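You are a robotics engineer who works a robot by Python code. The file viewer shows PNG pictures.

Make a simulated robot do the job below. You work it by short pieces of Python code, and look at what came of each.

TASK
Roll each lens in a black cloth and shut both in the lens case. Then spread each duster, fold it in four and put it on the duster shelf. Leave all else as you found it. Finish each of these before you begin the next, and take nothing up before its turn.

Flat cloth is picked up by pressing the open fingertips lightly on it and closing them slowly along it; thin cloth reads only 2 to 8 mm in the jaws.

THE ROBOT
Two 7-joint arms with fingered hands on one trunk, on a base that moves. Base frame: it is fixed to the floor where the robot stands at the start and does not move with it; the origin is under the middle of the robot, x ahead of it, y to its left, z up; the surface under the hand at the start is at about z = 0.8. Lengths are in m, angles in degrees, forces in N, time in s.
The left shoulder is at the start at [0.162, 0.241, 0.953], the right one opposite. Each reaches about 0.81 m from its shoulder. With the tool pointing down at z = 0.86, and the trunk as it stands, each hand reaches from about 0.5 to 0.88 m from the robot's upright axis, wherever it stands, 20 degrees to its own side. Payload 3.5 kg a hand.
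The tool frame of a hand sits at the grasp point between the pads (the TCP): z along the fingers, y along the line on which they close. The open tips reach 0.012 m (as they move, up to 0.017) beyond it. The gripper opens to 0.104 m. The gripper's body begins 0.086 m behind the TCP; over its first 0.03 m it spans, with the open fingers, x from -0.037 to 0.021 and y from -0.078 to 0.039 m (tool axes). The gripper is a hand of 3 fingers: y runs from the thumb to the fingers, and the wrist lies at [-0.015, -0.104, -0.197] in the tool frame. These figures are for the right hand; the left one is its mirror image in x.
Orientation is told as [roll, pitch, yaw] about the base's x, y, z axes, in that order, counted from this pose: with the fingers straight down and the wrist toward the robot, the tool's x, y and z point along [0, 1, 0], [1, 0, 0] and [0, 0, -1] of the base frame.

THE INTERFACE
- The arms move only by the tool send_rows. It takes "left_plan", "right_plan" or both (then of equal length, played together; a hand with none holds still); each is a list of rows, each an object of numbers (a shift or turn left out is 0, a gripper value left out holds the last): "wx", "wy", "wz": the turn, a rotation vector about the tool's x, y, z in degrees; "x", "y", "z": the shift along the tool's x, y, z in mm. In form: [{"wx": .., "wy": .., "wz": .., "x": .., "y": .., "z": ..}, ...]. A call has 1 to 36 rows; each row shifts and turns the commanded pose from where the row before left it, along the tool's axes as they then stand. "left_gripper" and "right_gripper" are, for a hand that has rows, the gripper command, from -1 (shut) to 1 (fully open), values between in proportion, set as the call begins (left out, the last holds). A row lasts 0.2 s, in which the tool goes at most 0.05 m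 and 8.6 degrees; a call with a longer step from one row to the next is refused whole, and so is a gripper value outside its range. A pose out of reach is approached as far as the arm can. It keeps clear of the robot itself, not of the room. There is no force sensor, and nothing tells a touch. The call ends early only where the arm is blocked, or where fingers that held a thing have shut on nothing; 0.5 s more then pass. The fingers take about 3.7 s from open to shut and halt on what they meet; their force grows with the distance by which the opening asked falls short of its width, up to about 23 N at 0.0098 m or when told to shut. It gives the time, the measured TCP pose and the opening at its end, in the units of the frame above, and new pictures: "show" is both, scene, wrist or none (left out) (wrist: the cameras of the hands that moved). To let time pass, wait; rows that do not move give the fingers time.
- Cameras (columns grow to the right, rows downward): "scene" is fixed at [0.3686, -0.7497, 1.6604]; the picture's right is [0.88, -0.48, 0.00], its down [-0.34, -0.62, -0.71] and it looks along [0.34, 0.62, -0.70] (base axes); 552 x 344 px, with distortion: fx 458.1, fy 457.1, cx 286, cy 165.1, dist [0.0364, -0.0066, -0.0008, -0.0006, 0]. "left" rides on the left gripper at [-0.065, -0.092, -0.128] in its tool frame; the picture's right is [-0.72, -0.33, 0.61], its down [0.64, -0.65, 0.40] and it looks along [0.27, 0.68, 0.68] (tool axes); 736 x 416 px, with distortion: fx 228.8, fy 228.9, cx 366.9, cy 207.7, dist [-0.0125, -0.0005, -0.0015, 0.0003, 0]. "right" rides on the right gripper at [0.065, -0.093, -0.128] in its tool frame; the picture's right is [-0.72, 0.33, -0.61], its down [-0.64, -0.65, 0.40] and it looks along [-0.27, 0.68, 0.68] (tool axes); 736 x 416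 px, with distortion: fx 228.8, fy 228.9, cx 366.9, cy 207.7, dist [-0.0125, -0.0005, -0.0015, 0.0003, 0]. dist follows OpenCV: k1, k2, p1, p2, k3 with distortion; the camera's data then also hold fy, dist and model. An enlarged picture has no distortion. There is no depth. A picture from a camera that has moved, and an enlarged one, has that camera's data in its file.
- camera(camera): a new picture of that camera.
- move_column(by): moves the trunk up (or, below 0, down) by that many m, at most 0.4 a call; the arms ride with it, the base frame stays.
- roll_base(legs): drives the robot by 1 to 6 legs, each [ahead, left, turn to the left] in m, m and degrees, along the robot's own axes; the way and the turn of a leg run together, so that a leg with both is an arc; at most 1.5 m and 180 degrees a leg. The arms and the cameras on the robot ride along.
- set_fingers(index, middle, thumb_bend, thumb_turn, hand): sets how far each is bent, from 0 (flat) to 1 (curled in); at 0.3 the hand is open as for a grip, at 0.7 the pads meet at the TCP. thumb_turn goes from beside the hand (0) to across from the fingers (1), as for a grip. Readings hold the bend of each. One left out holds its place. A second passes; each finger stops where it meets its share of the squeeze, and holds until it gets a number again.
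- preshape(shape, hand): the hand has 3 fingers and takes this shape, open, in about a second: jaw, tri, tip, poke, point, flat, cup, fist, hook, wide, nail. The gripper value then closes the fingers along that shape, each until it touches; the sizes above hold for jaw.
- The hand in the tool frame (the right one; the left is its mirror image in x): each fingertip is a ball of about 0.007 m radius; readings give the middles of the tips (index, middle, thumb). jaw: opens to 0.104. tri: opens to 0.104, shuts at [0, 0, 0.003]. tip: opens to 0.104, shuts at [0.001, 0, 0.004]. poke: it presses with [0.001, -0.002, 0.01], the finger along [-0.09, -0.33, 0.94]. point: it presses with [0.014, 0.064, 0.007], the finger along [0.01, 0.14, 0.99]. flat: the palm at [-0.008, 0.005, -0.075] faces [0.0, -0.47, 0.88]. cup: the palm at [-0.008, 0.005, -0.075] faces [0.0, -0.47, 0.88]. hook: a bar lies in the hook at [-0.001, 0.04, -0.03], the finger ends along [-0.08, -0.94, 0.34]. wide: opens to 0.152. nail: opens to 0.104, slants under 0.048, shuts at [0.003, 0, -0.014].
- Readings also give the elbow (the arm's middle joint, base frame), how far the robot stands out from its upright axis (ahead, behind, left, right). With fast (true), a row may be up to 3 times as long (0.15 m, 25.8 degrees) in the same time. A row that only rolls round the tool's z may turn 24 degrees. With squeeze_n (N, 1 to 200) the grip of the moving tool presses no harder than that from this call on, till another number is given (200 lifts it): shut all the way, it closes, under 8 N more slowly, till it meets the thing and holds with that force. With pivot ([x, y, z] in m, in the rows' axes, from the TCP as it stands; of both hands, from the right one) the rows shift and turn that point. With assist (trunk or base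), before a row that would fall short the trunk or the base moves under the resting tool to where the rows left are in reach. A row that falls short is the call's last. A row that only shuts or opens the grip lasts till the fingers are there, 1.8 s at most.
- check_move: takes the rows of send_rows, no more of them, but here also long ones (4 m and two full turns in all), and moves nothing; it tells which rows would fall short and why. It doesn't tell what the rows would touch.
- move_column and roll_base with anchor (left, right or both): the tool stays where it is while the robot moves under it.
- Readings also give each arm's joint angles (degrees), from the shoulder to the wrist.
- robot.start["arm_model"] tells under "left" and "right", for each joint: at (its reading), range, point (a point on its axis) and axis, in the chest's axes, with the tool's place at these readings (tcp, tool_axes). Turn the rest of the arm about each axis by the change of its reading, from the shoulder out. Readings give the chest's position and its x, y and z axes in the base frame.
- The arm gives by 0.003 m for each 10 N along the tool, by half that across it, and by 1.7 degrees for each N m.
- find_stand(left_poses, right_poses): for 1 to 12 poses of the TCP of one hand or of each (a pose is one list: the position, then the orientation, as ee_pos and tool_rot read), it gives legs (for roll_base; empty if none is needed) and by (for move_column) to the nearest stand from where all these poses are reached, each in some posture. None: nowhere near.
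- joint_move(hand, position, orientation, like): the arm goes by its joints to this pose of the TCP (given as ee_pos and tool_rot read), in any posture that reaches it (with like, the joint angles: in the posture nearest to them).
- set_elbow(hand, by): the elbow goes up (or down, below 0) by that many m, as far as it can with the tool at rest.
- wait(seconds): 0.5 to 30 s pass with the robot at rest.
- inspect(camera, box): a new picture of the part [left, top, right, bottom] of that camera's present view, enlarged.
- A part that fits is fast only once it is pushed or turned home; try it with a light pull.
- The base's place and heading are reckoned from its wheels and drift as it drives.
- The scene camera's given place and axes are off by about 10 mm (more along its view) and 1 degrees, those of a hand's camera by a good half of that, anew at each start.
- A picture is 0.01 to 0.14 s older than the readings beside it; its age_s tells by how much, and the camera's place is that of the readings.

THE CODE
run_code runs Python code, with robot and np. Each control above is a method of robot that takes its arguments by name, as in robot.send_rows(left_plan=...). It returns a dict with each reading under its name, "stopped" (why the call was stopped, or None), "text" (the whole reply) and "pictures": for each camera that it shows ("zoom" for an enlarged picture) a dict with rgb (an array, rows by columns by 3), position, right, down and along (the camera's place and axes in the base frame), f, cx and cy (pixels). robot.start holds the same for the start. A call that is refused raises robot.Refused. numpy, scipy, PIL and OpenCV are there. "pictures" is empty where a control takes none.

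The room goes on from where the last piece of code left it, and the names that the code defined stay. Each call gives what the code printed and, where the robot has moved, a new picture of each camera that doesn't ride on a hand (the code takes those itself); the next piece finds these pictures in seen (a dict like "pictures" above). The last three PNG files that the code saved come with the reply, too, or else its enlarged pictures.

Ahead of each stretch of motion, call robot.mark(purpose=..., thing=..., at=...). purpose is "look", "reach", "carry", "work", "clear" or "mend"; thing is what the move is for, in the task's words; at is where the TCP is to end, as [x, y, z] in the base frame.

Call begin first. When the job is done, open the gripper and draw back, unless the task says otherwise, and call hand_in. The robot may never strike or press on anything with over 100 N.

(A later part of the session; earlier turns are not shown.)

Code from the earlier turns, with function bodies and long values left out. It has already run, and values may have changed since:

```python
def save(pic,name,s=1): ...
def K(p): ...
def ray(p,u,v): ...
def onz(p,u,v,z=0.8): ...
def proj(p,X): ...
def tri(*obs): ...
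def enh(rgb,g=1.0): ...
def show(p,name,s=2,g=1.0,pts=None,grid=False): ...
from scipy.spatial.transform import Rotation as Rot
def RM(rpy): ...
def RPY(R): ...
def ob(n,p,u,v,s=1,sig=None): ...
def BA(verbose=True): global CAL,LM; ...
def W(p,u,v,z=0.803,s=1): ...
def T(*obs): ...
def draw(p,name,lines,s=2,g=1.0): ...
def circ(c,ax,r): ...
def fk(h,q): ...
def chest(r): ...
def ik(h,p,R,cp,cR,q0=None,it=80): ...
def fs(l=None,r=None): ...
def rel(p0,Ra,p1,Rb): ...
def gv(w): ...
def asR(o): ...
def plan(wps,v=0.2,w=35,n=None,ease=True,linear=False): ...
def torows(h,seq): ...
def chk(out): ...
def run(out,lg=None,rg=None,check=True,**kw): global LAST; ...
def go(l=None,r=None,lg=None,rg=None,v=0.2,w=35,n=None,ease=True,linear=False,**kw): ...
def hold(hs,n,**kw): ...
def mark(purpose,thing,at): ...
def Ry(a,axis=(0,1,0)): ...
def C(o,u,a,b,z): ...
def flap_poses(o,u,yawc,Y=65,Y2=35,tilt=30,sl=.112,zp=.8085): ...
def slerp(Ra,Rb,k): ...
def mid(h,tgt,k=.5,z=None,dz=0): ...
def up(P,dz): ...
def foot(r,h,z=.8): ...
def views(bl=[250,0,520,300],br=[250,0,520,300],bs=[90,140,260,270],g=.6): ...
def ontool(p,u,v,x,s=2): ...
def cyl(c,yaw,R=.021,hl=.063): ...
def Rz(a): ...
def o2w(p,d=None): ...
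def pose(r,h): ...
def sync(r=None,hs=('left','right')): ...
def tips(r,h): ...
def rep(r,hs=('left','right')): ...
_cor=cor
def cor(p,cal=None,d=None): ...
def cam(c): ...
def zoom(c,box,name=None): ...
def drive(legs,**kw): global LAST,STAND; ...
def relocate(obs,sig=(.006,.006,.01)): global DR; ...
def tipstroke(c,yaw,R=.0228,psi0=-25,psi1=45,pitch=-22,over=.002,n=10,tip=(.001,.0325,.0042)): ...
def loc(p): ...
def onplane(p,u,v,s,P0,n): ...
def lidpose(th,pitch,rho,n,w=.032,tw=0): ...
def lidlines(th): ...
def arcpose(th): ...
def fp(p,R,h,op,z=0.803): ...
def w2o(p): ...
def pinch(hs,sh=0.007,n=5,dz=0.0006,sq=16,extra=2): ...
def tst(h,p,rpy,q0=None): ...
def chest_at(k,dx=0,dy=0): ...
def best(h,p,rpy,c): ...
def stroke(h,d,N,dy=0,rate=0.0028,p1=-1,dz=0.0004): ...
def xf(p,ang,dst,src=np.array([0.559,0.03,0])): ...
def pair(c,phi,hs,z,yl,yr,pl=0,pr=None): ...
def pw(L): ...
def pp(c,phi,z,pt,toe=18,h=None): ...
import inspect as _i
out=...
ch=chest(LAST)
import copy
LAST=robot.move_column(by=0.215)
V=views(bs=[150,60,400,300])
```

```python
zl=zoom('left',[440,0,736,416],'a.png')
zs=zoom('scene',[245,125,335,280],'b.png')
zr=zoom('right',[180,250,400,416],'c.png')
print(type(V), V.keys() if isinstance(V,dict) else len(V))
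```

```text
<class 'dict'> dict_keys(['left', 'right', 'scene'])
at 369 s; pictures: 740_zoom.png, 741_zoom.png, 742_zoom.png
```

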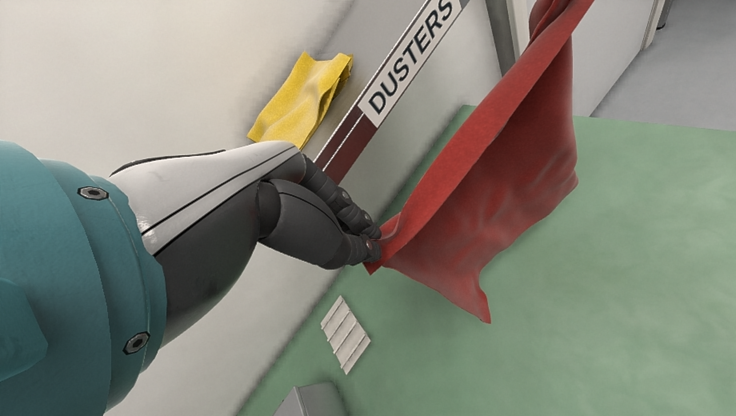

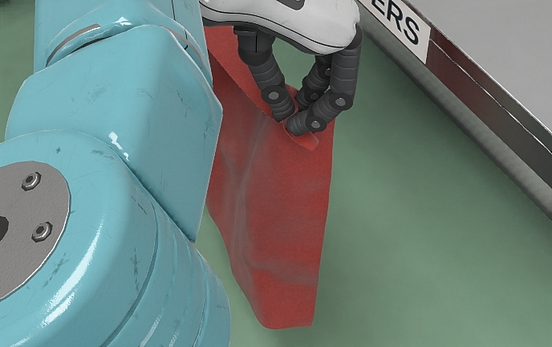

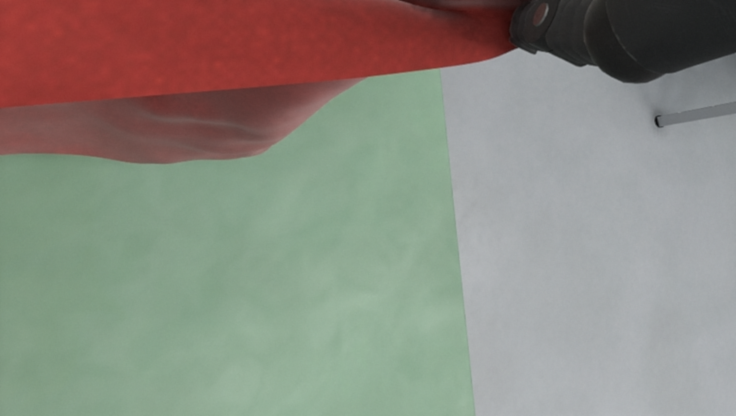

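```python
def ray(p,u,v,s=1):
    a=np.array(W(p,u,v,0.0,s),float); o=np.array(p['position'],float)
    if len(a)==2:a=np.r_[a,0.0]
    return o,(a-o)/np.linalg.norm(a-o)
def X(p,u,v,x,s=1):
    o,d=ray(p,u,v,s);t=(x-o[0])/d[0];return (o+t*d).round(3)
L=V['left'];Rr=V['right'];S=V['scene']
print(L['position'],Rr['position'])
print('left cam outer fold');
for uv in [(822,550),(900,440),(1000,310),(1100,195),(1180,105),(1240,40)]: print(uv,X(L,*uv,0.625,2),X(L,*uv,0.615,2))
print('left cam free edge')
for uv in [(710,775),(850,640),(1000,470),(1120,310),(1250,130),(1345,5)]: print(uv,X(L,*uv,0.59,2),X(L,*uv,0.60,2))
print('bottom')
for uv in [(978,644),(958,560),(1100,430),(1156,368),(1150,320)]: print(uv,X(L,uv[0]/2*1,uv[1]/2,0.615))
for uv in [(489,322),(480,278),(550,215),(578,183)]: print(uv,W(L,*uv,0.83))
for uv in [(290,270),(312,268)]: print('scene',uv,W(S,*uv,0.83),W(S,*uv,0.81),W(S,*uv,0.85))
show(L,'a.png',2,0.6);show(S,'b.png',3,0.6)
```

```text
[ 0.5058 -0.1047  1.282 ] [ 0.5709 -0.2184  1.2837]
left cam outer fold
Traceback (most recent call last):
  File "code157", line 2, in ray
    a=np.array(W(p,u,v,0.0,s),float); o=np.array(p['position'],float)
               ~^^^^^^^^^^^^^
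  File "code7", line 4, in W
    def W(p,u,v,z=0.803,s=1): return onz(cor(p),(u+.5)/s-.5,(v+.5)/s-.5,z)
                                     ~~~^^^^^^^^^^^^^^^^^^^^^^^^^^^^^^^^^^
  File "code2", line 10, in onz
    o,r=ray(p,u,v); return o+r*(z-o[2])/r[2]
        ~~~^^^^^^^
  File "code157", line 2, in ray
    a=np.array(W(p,u,v,0.0,s),float); o=np.array(p['position'],float)
               ~^^^^^^^^^^^^^
RecursionError: maximum recursion depth exceeded
at 369 s; pictures: none, as the robot has not moved
```

```python
import cv2,types
for n,f in list(globals().items()):
    if isinstance(f,types.FunctionType):
        names=set(f.__code__.co_names)
        for c in f.__code__.co_consts:
            if isinstance(c,types.CodeType): names|=set(c.co_names)
        hit=names&{'ray','X','L','S','Rr','ch','c2','res','zl','zs','zr'}
        if hit: print(n,hit)
print([k for k in V['left'].keys()], V['left'].get('dist'), V['left'].get('model'))
def ray(p,u,v):
    K=np.array([[p['f'],0,p['cx']],[0,p.get('fy',p['f']) or p['f'],p['cy']],[0,0,1.0]])
    d=p.get('dist');d=np.zeros(5) if d is None else np.array(d,float)
    x,y=cv2.undistortPointsIter(np.array([[[u,v]]],float),K,d,None,None,(3,50,1e-10))[0,0] if hasattr(cv2,'undistortPointsIter') else cv2.undistortPoints(np.array([[[u,v]]],float),K,d)[0,0]
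    r=np.array(p['along'])+x*np.array(p['right'])+y*np.array(p['down'])
    return np.array(p['position'],float),r/np.linalg.norm(r)
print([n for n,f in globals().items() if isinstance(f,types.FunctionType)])
print(LM)
print(W(V['scene'],420,194,1.176), W(V['scene'],523,135,1.176))
```

```text
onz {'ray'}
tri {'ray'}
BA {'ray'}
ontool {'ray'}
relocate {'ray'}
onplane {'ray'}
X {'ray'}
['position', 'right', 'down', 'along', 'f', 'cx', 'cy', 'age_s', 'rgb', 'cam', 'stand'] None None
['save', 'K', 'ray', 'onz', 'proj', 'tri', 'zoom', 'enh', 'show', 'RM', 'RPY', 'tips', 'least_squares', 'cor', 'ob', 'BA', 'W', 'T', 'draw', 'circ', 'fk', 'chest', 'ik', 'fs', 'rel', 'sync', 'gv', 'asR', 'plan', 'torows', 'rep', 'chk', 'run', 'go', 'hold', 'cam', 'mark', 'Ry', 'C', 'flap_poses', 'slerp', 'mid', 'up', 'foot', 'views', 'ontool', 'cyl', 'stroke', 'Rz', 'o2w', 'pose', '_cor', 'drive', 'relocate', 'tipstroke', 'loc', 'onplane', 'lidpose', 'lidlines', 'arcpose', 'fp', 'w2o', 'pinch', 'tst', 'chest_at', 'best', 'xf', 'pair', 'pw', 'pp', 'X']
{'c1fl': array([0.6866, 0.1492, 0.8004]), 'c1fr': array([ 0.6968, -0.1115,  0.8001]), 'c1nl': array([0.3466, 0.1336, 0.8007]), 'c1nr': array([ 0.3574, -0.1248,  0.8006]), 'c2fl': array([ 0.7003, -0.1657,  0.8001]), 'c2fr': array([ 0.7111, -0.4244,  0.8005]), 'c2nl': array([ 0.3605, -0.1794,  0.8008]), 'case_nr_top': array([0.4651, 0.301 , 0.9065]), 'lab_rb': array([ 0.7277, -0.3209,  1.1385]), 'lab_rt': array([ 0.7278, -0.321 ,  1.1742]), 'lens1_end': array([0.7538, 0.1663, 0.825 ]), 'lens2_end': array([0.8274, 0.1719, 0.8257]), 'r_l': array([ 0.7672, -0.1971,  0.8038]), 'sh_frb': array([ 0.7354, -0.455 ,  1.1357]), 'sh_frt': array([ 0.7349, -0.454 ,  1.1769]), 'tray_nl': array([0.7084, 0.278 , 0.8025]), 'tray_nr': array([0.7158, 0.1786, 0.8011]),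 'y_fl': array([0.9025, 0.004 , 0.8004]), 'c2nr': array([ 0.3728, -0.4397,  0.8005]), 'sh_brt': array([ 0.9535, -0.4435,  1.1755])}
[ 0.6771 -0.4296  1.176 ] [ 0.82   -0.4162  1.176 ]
at 369 s; pictures: none, as the robot has not moved
```

```python
import dis
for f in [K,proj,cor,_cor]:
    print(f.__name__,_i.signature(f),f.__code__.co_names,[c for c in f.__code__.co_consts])
print(K(V['left']));print(K(V['scene']))
print(V['left']['cam'],V['scene']['cam'],V['scene']['rgb'].shape)
```

```text
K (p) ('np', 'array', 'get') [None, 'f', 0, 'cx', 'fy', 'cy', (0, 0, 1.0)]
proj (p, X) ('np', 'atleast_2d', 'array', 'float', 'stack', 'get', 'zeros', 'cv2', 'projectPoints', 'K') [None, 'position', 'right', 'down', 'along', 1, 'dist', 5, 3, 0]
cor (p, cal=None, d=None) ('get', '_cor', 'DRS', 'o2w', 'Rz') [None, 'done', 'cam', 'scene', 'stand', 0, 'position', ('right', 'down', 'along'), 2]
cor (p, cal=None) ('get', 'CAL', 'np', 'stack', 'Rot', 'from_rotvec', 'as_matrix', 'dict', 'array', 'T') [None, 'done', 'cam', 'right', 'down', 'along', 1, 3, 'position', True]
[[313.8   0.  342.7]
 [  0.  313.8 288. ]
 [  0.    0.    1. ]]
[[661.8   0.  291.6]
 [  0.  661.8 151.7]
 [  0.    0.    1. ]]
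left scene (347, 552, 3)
at 369 s; pictures: none, as the robot has not moved
```

```python
sc=cam('scene');print(sc.get('dist'))
print(W(sc,420,194,1.176), W(sc,523,135,1.176))
def Xp(p,u,v,x,s=1):
    o,d=ray(cor(p),(u+.5)/s-.5,(v+.5)/s-.5);t=(x-o[0])/d[0];return (o+t*d).round(3)
PL=V['left']
print('left cam outer fold');
for uv in [(822,550),(900,440),(1000,310),(1100,195),(1180,105),(1240,40)]: print(uv,Xp(PL,*uv,0.625,2),Xp(PL,*uv,0.615,2))
print('left cam free edge')
for uv in [(710,775),(850,640),(1000,470),(1120,310),(1250,130),(1345,5)]: print(uv,Xp(PL,*uv,0.59,2),Xp(PL,*uv,0.60,2))
print('bottom')
for uv in [(489,322),(480,278),(550,215),(578,183)]: print(uv,W(zl,*uv,0.83),W(zl,*uv,0.81))
for uv in [(290,270),(312,268)]: print('scene',uv,W(sc,*uv,0.83),W(sc,*uv,0.81),W(sc,*uv,0.85))
print(T((PL,1340,512,2),(V['scene'],660,596,2)))
print(T((PL,1340,512,2),(V['scene'],600,602,2)))
show(PL,'a.png',2,0.6)
```

```text
[ 0.0364 -0.0066 -0.0008 -0.0006  0.    ]
[ 0.7318 -0.4594  1.176 ] [ 0.9509 -0.4424  1.176 ]
left cam outer fold
(822, 550) [ 0.625 -0.116  1.133] [ 0.615 -0.115  1.145]
(900, 440) [ 0.625 -0.155  1.136] [ 0.615 -0.15   1.148]
(1000, 310) [ 0.625 -0.2    1.137] [ 0.615 -0.192  1.149]
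(1100, 195) [ 0.625 -0.242  1.134] [ 0.615 -0.23   1.146]
(1180, 105) [ 0.625 -0.275  1.131] [ 0.615 -0.26   1.143]
(1240, 40) [ 0.625 -0.299  1.128] [ 0.615 -0.283  1.141]
left cam free edge
(710, 775) [ 0.59  -0.053  1.156] [ 0.6   -0.048  1.141]
(850, 640) [ 0.59  -0.1    1.146] [ 0.6  -0.1   1.13]
(1000, 470) [ 0.59  -0.155  1.141] [ 0.6   -0.162  1.125]
(1120, 310) [ 0.59  -0.2    1.145] [ 0.6   -0.212  1.129]
(1250, 130) [ 0.59  -0.245  1.15 ] [ 0.6   -0.261  1.134]
(1345, 5) [ 0.59  -0.275  1.152] [ 0.6   -0.295  1.136]
bottom
(489, 322) [ 0.5703 -0.0453  0.83  ] [ 0.5732 -0.0428  0.81  ]
(480, 278) [ 0.6223 -0.0934  0.83  ] [ 0.6275 -0.093   0.81  ]
(550, 215) [ 0.6049 -0.2511  0.83  ] [ 0.6094 -0.2577  0.81  ]
(578, 183) [ 0.6049 -0.3194  0.83  ] [ 0.6093 -0.329   0.81  ]
scene (290, 270) [ 0.6181 -0.2918  0.83  ] [ 0.624  -0.2811  0.81  ] [ 0.6121 -0.3025  0.85  ]
scene (312, 268) [ 0.6603 -0.3099  0.83  ] [ 0.6673 -0.2996  0.81  ] [ 0.6533 -0.3202  0.85  ]
(array([ 0.621 , -0.3194,  0.8556]), [0.0319, 0.0319])
(array([ 0.5997, -0.3088,  0.8648]), [0.0124, 0.0124])
at 369 s; pictures: a.png
```

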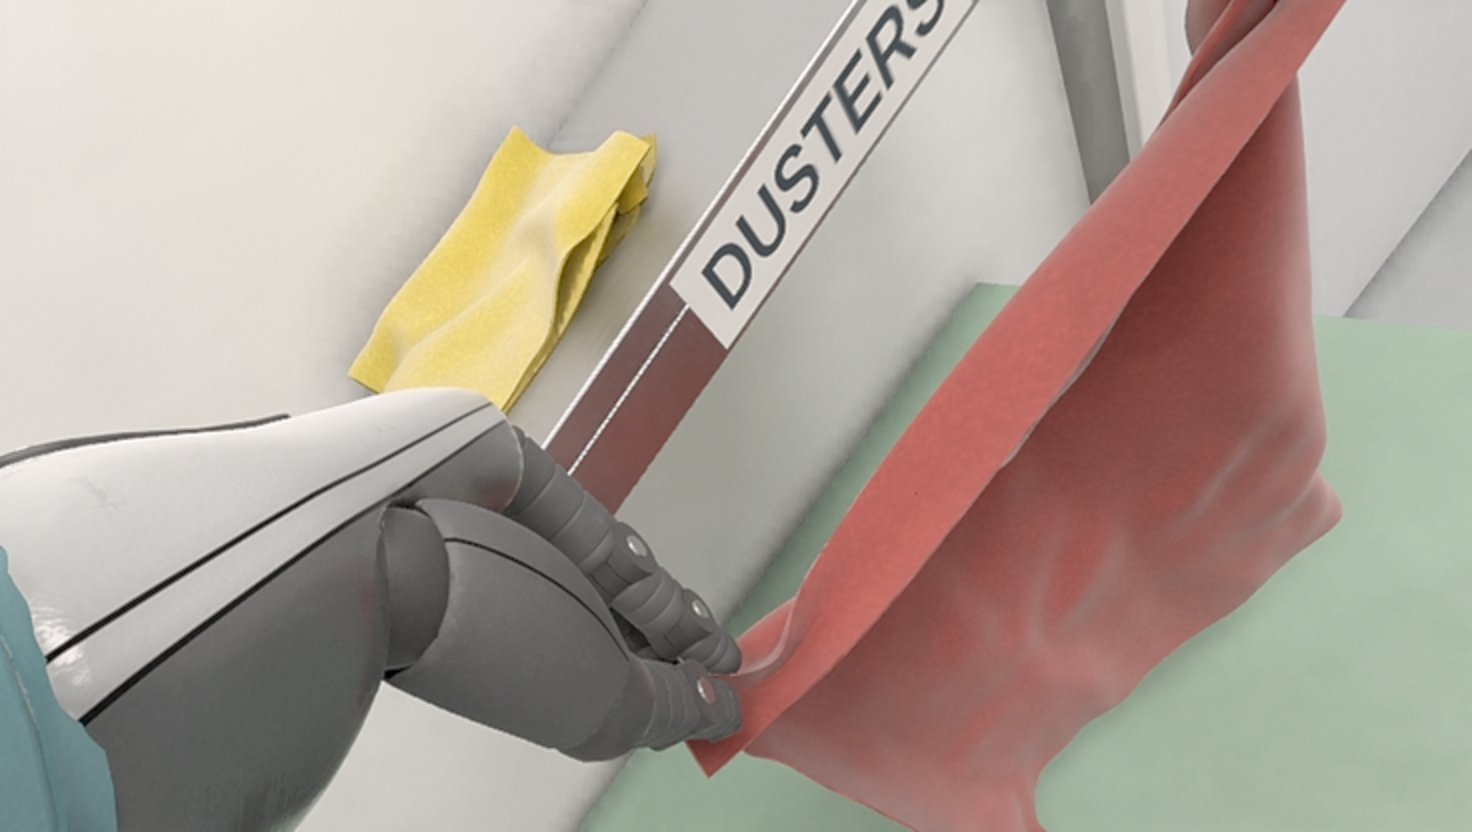

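```python
def RW(pt,yaw): return Rot.from_euler('y',pt,degrees=True).as_matrix()@RM([0,0,yaw])
ch=chest(LAST)
path=[(0.695,1.118,-30),(0.676,1.088,-27),(0.632,1.035,-17),(0.55,0.95,-2),(0.462,0.872,10),(0.385,0.835,15),(0.315,0.835,24)]
for h,y,yaws in [('right',-0.33,[-75,-60,-45]),('left',-0.068,[-20,-10,0])]:
    for yaw in yaws:
        print(h,yaw,[round(float(best(h,[x,y,z],RPY(RW(pt,yaw)),ch)[0]),1) for x,z,pt in path])
```

```text
right -75 [15.5, 16.5, 17.2, 17.6, 17.9, 18.5, 18.8]
right -60 [20.0, 20.6, 21.1, 20.9, 20.9, 20.7, 21.0]
right -45 [24.5, 25.0, 25.5, 24.6, 24.1, 23.1, 23.4]
left -20 [40.2, 37.1, 33.1, 27.3, 23.0, 16.1, 9.6]
left -10 [38.3, 35.3, 31.2, 25.4, 21.2, 14.4, 7.9]
left 0 [37.4, 34.4, 30.3, 24.4, 20.3, 13.6, 7.0]
at 369 s; pictures: none, as the robot has not moved
```

```python
yl,yr=-0.066,-0.329
mark('work','red duster',[0.69,yr,1.128])
out=plan({'left':[([0.69,yl,1.128],RW(-30,-10))],'right':[([0.69,yr,1.128],RW(-30,-68))]},v=0.1,w=28)
print(len(out['left']),chk(out))
run(out)
V=views(bl=[300,0,736,416],br=[0,120,480,416],bs=[220,100,420,290])
```

```text
10 ['every row is in reach']
left [ 0.6891 -0.0675  1.1303] [  5.5 -29.9 -11.7] err [-0.9 -1.5  2.3] [-0.3 -0.4 -0.3] w 0.0 tips [[-0.0053, 0.002, 0.004], [0.0106, 0.0018, 0.0026], [0.0019, -0.0095, 0.0037]] q [62.2, 43.6, -45.4, 107.8, 27.0, -63.9, 38.7]
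right [ 0.6894 -0.329   1.1295] [ 27.8 -10.9 -70.6] err [-0.6 -0.   1.5] [-0.2  0.3  0.1] w 0.0 tips [[0.0073, 0.0026, 0.0036], [-0.0114, 0.0011, 0.0034], [0.0001, -0.0097, 0.0026]] q [106.8, -3.2, -103.0, 66.0, -125.1, 102.0, -37.4]
t 371.6 stopped None chest [0.0913, -0.2831, 1.2515] base [0.057, -0.2816, -0.4]
at 372 s; pictures: scene, a.png, b.png, c.png
```

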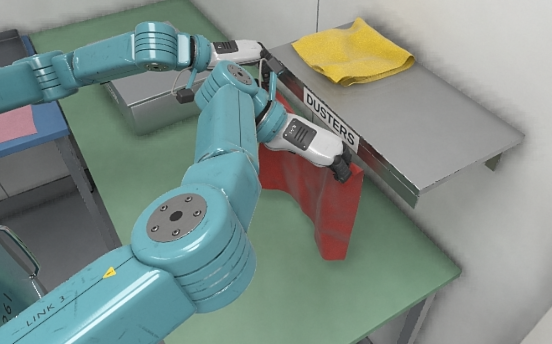

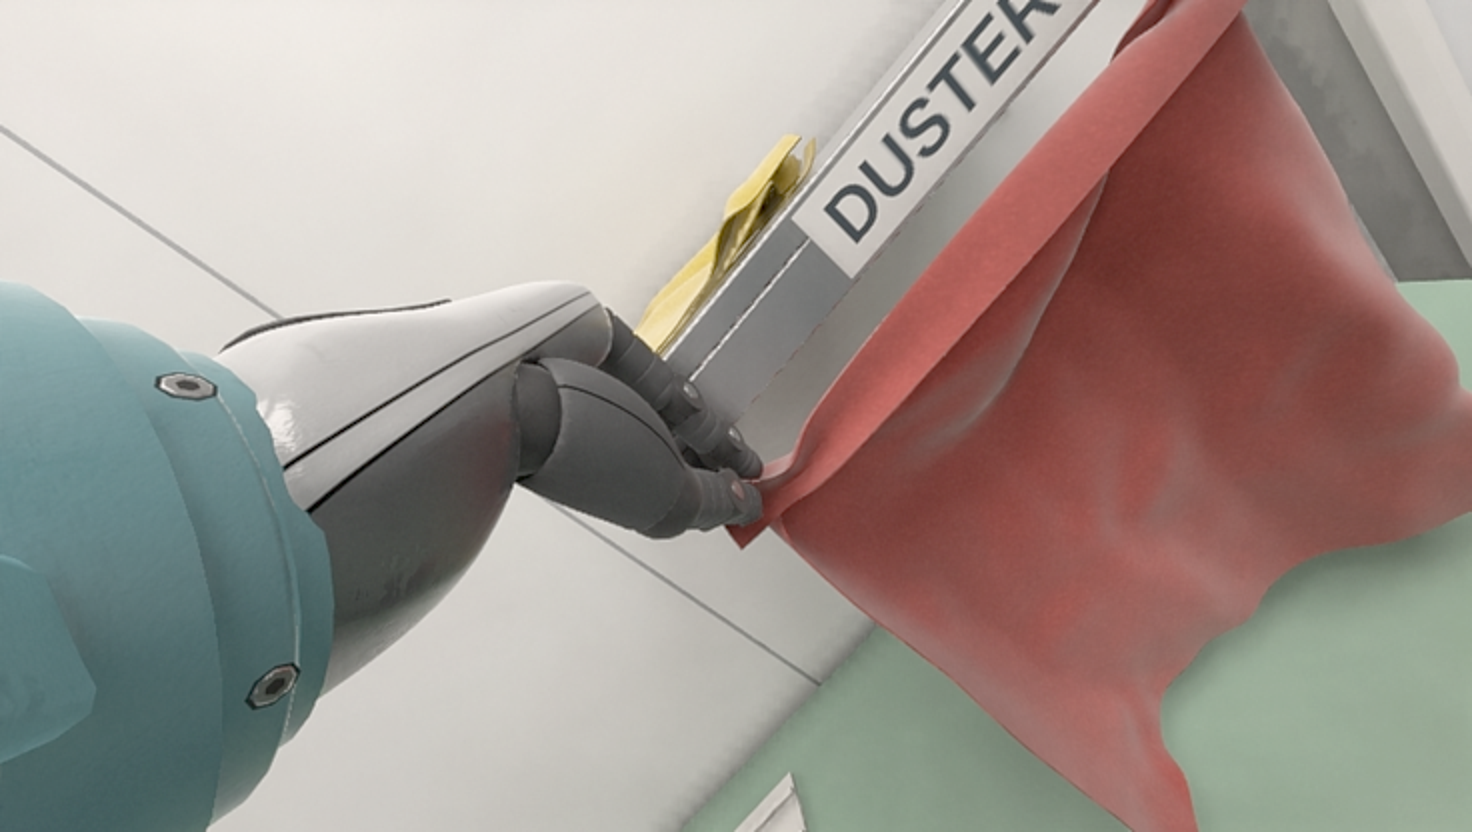

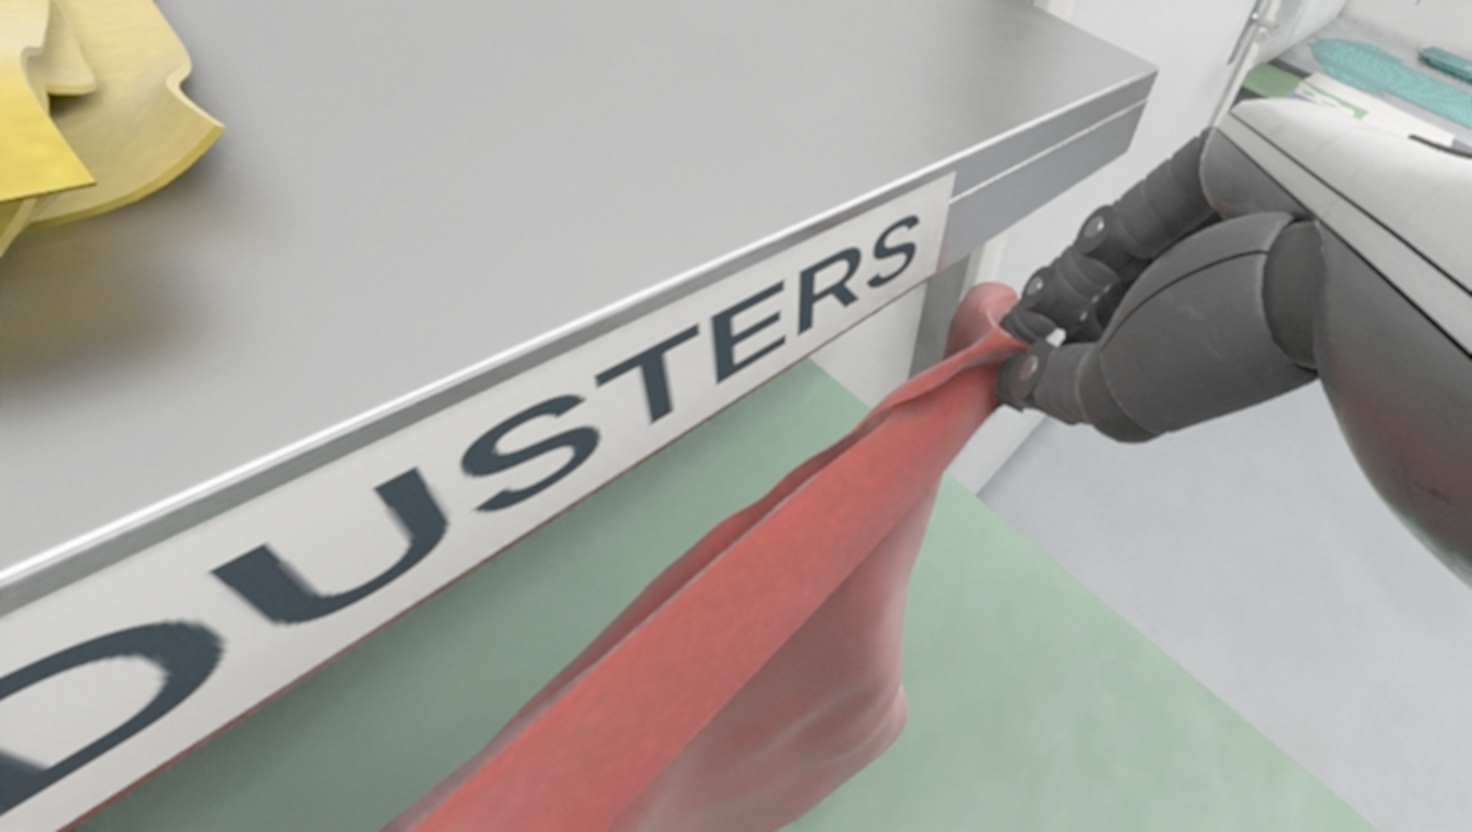

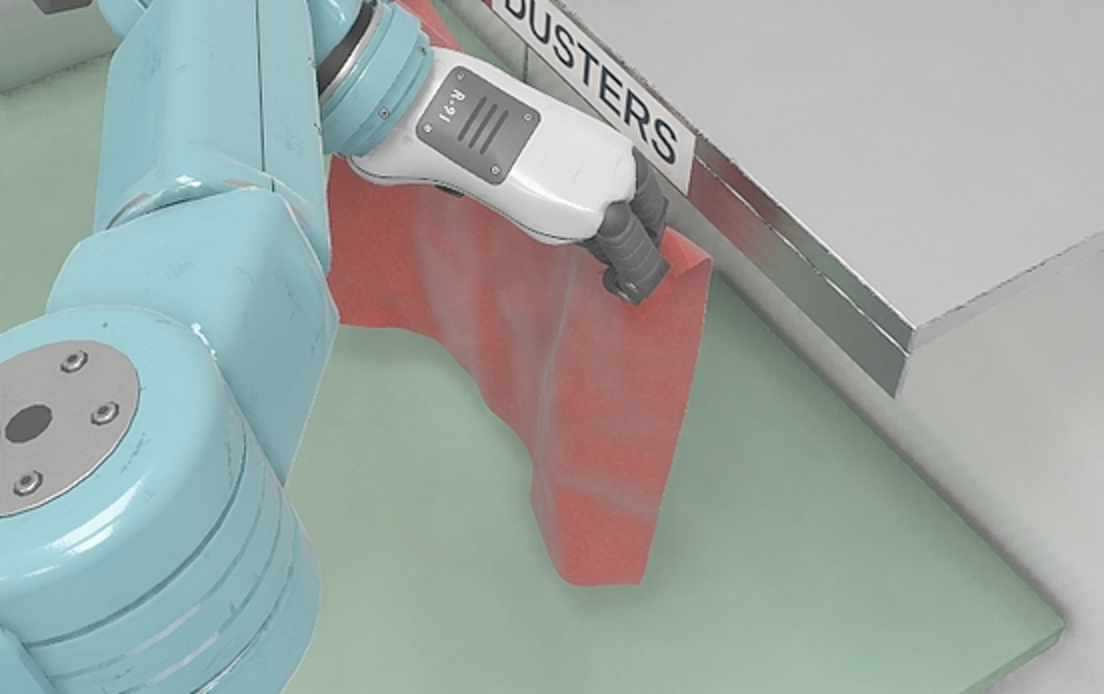

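```python
fl=cam('left');show(fl,'a.png',2,0.6)
sc=cam('scene');show(sc,'b.png',3,0.6)
print(W(sc,322,259,0.83),W(sc,345,259,0.83),W(sc,262,188,0.83))
```

```text
[ 0.69   -0.3015  0.83  ] [ 0.7323 -0.325   0.83  ] [ 0.6695 -0.0605  0.83  ]
at 376 s; pictures: a.png, b.png
```

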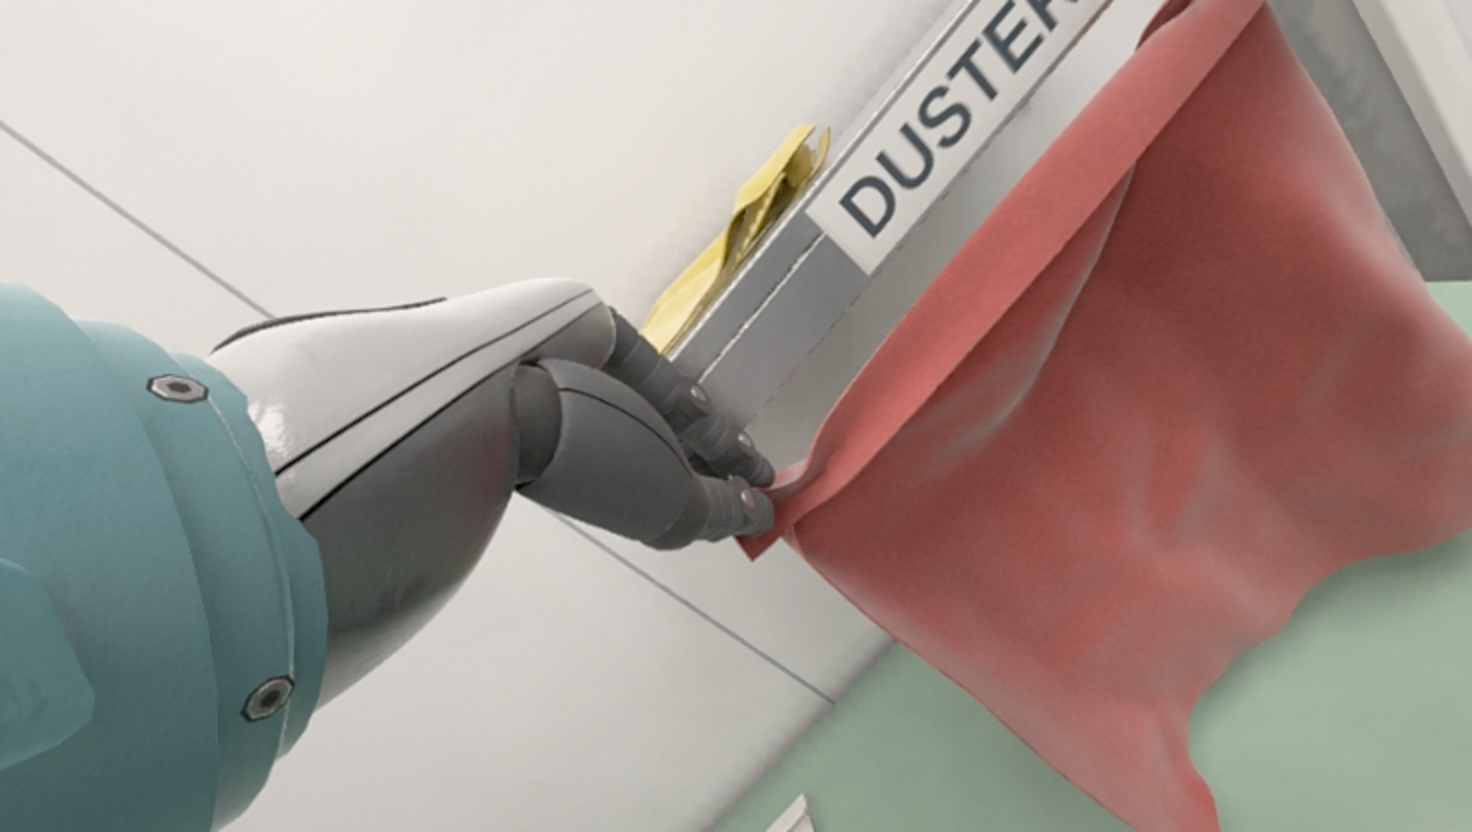

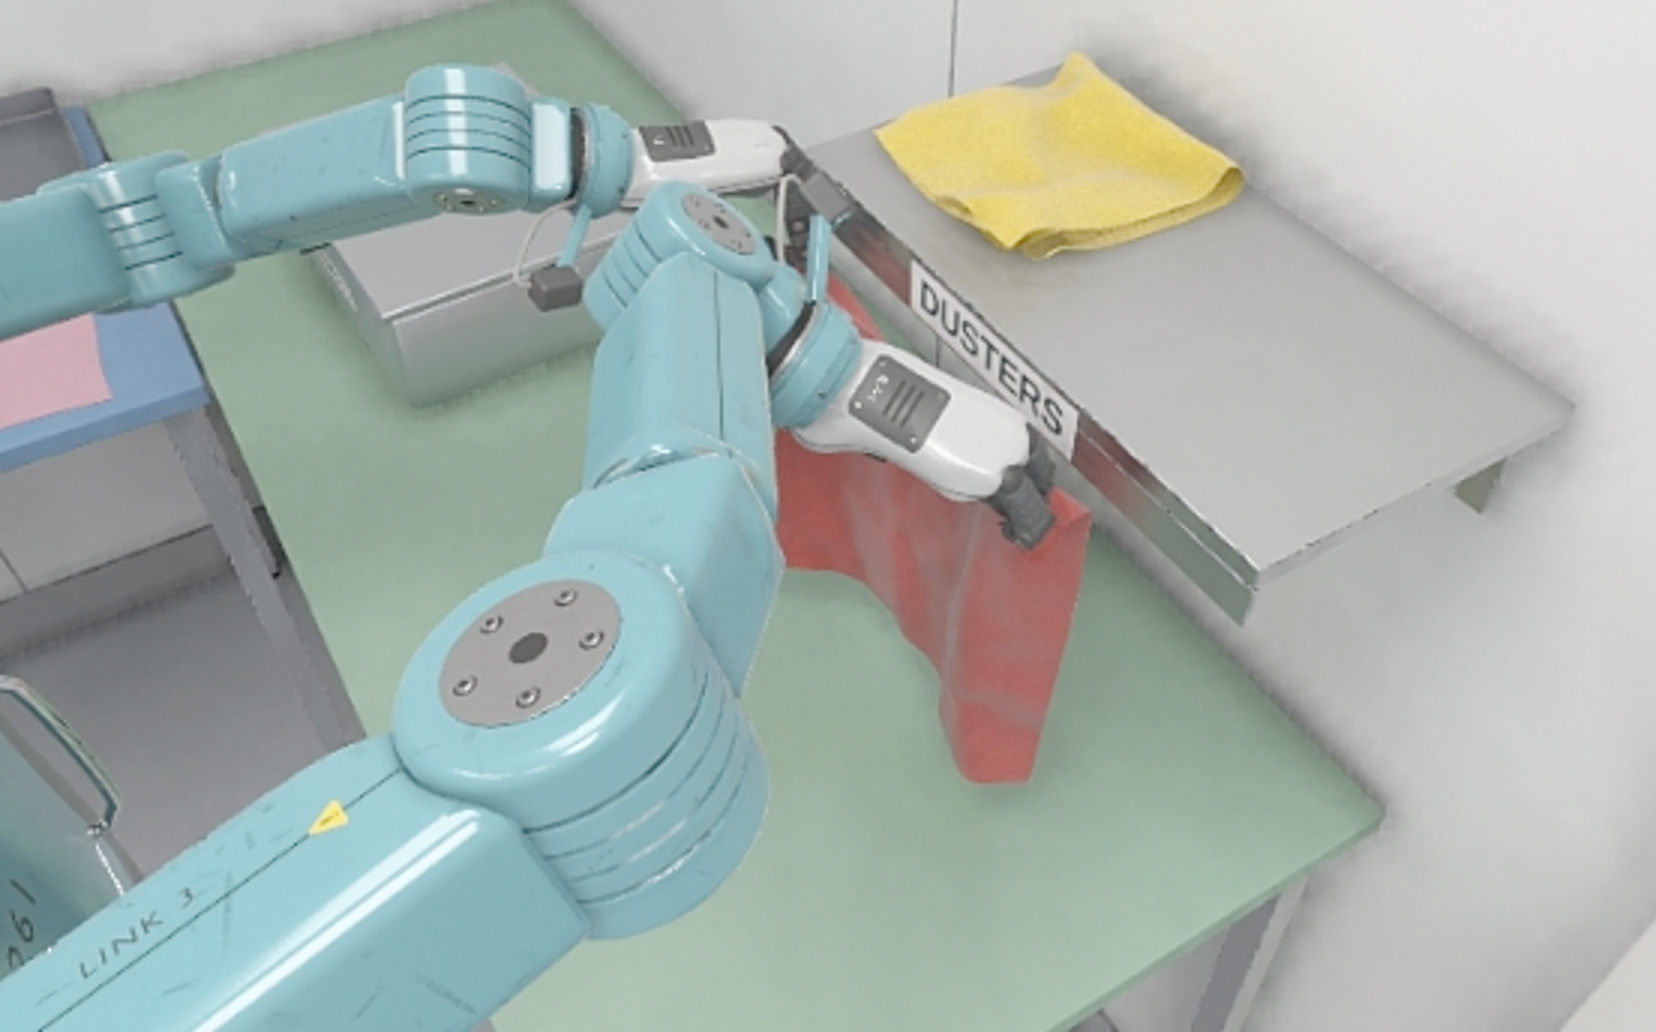

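```python
path=[(0.674,1.098,-27),(0.630,1.046,-17),(0.55,0.96,-2),(0.462,0.878,9),(0.395,0.838,14)]
mark('work','red duster',[0.395,yr,0.838])
out=plan({'left':[([x,yl-0.001,z],RW(pt,-10)) for x,z,pt in path],'right':[([x+0.004*i/4,yr+0.001,z],RW(pt,-68)) for i,(x,z,pt) in enumerate(path)]},v=0.13,w=28)
print(len(out['left']),chk(out))
run(out)
V=views(bl=[250,0,736,416],br=[0,0,480,416],bs=[130,140,380,330])
```

```text
19 ['every row is in reach']
left [ 0.3957 -0.0673  0.8384] [ -2.5  13.3 -10.7] err [ 0.7 -0.3  0.4] [-0.1 -0.5 -0.4] w 0.0 tips [[-0.0055, 0.003, 0.0035], [0.0109, 0.0032, 0.0047], [0.0019, -0.0095, 0.0037]] q [27.0, 58.9, -57.3, 129.2, 30.0, -70.2, 55.2]
right [ 0.3977 -0.3278  0.8407] [-12.9   5.  -68.5] err [-1.3  0.2  2.7] [-0.1 -0.2  0.1] w 0.0 tips [[0.0073, 0.0026, 0.0036], [-0.0114, 0.0011, 0.0034], [0.0001, -0.0097, 0.0026]] q [80.0, -1.7, -113.6, 90.3, -103.4, 101.8, -17.7]
t 380.2 stopped None chest [0.0921, -0.283, 1.2505] base [0.057, -0.2816, -0.4]
at 380 s; pictures: scene, a.png, b.png, c.png
```

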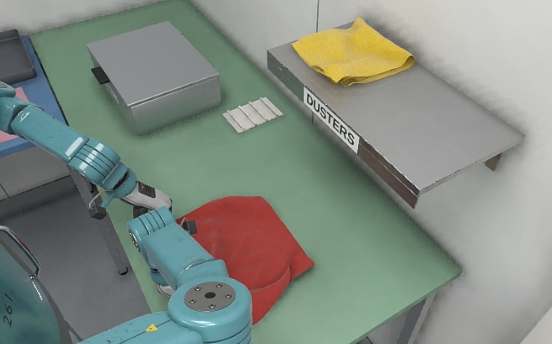

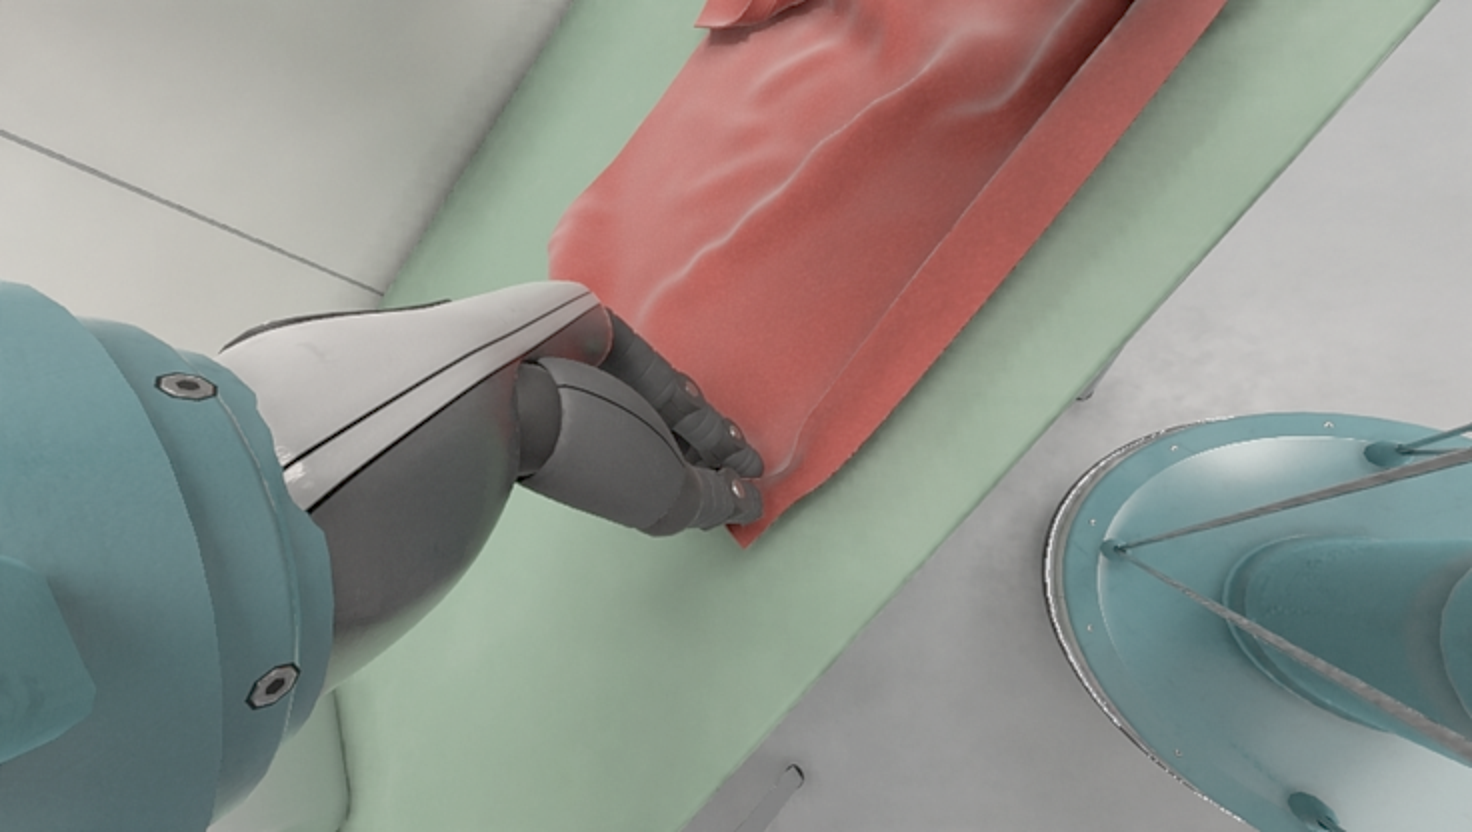

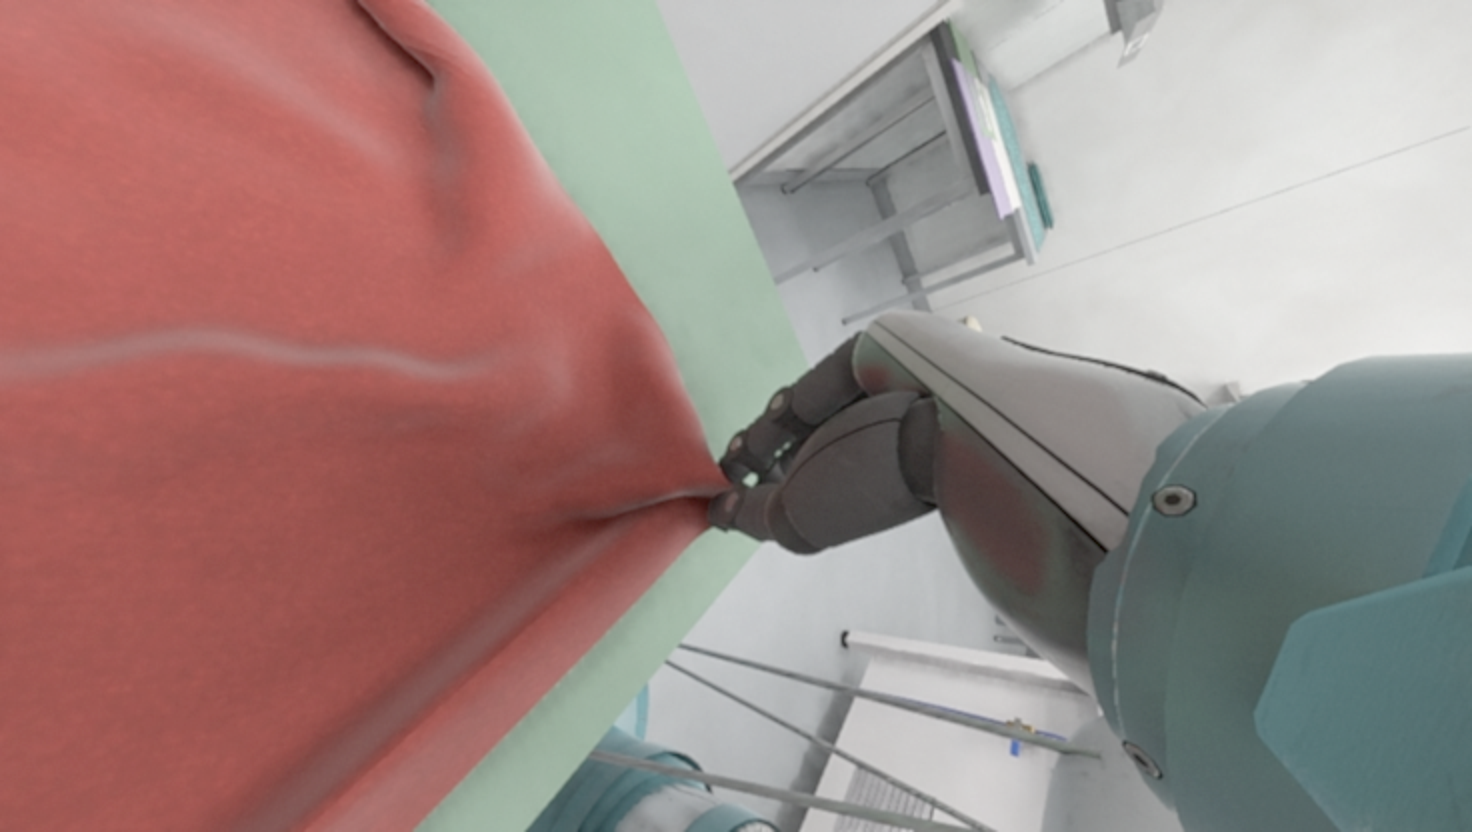

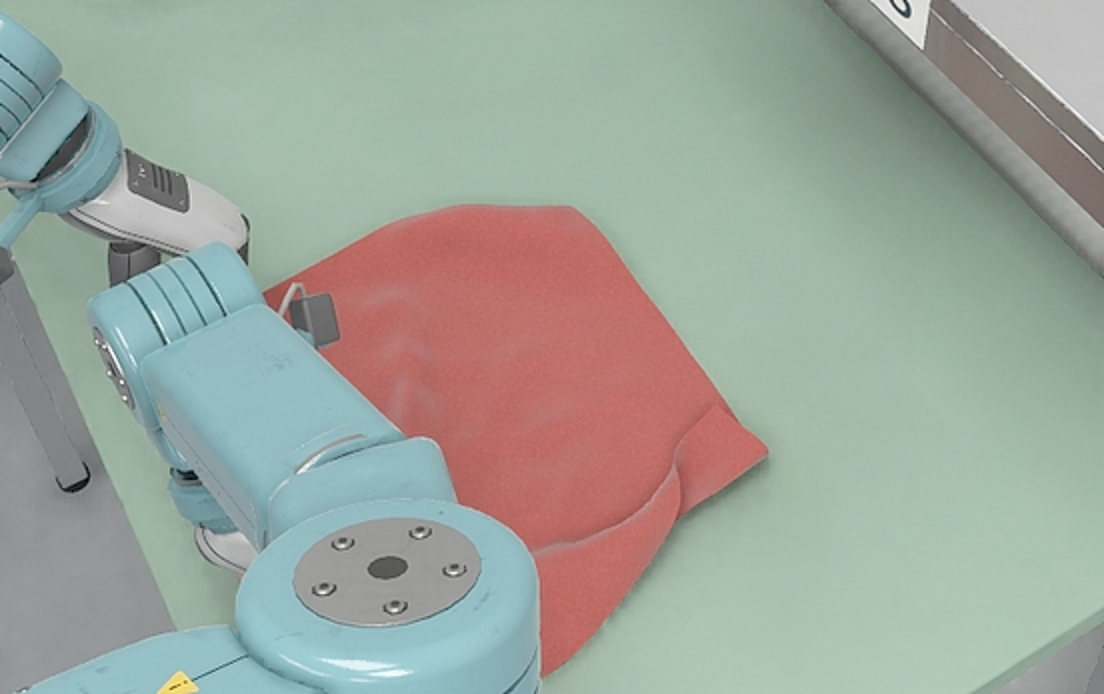

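```python
fl=cam('left');fr=cam('right')
zs=zoom('scene',[235,235,335,325]);show(zs,'a.png',2,0.6)
zl=zoom('left',[300,0,480,100]);show(zl,'b.png',2,0.6)
zr=zoom('right',[60,0,300,135]);show(zr,'c.png',2,0.6)
PS=V['scene']
for n,uv in dict(leftedge=(270,288),le2=(390,225),A0=(440,208),A=(470,204),B=(577,207),fe=(610,245),fe2=(700,370),foldR=(768,453),fold2=(680,520),fold3=(620,595),fold4=(550,672)).items(): print(n,W(PS,*uv,0.805,2))
print('tip',T((PS,713,405,2),(V['left'],697,25,2)))
```

```text
leftedge [ 0.4628 -0.0296  0.805 ]
le2 [ 0.5505 -0.0182  0.805 ]
A0 [ 0.5855 -0.0208  0.805 ]
A [ 0.6046 -0.0274  0.805 ]
B [ 0.6663 -0.065   0.805 ]
fe [ 0.6705 -0.1049  0.805 ]
fe2 [ 0.6731 -0.2197  0.805 ]
foldR [ 0.679  -0.2906  0.805 ]
fold2 [ 0.6119 -0.304   0.805 ]
fold3 [ 0.5602 -0.3284  0.805 ]
fold4 [ 0.5067 -0.3496  0.805 ]
tip (array([ 0.6617, -0.2548,  0.8192]), [0.001, 0.001])
at 380 s; pictures: a.png, b.png, c.png
```

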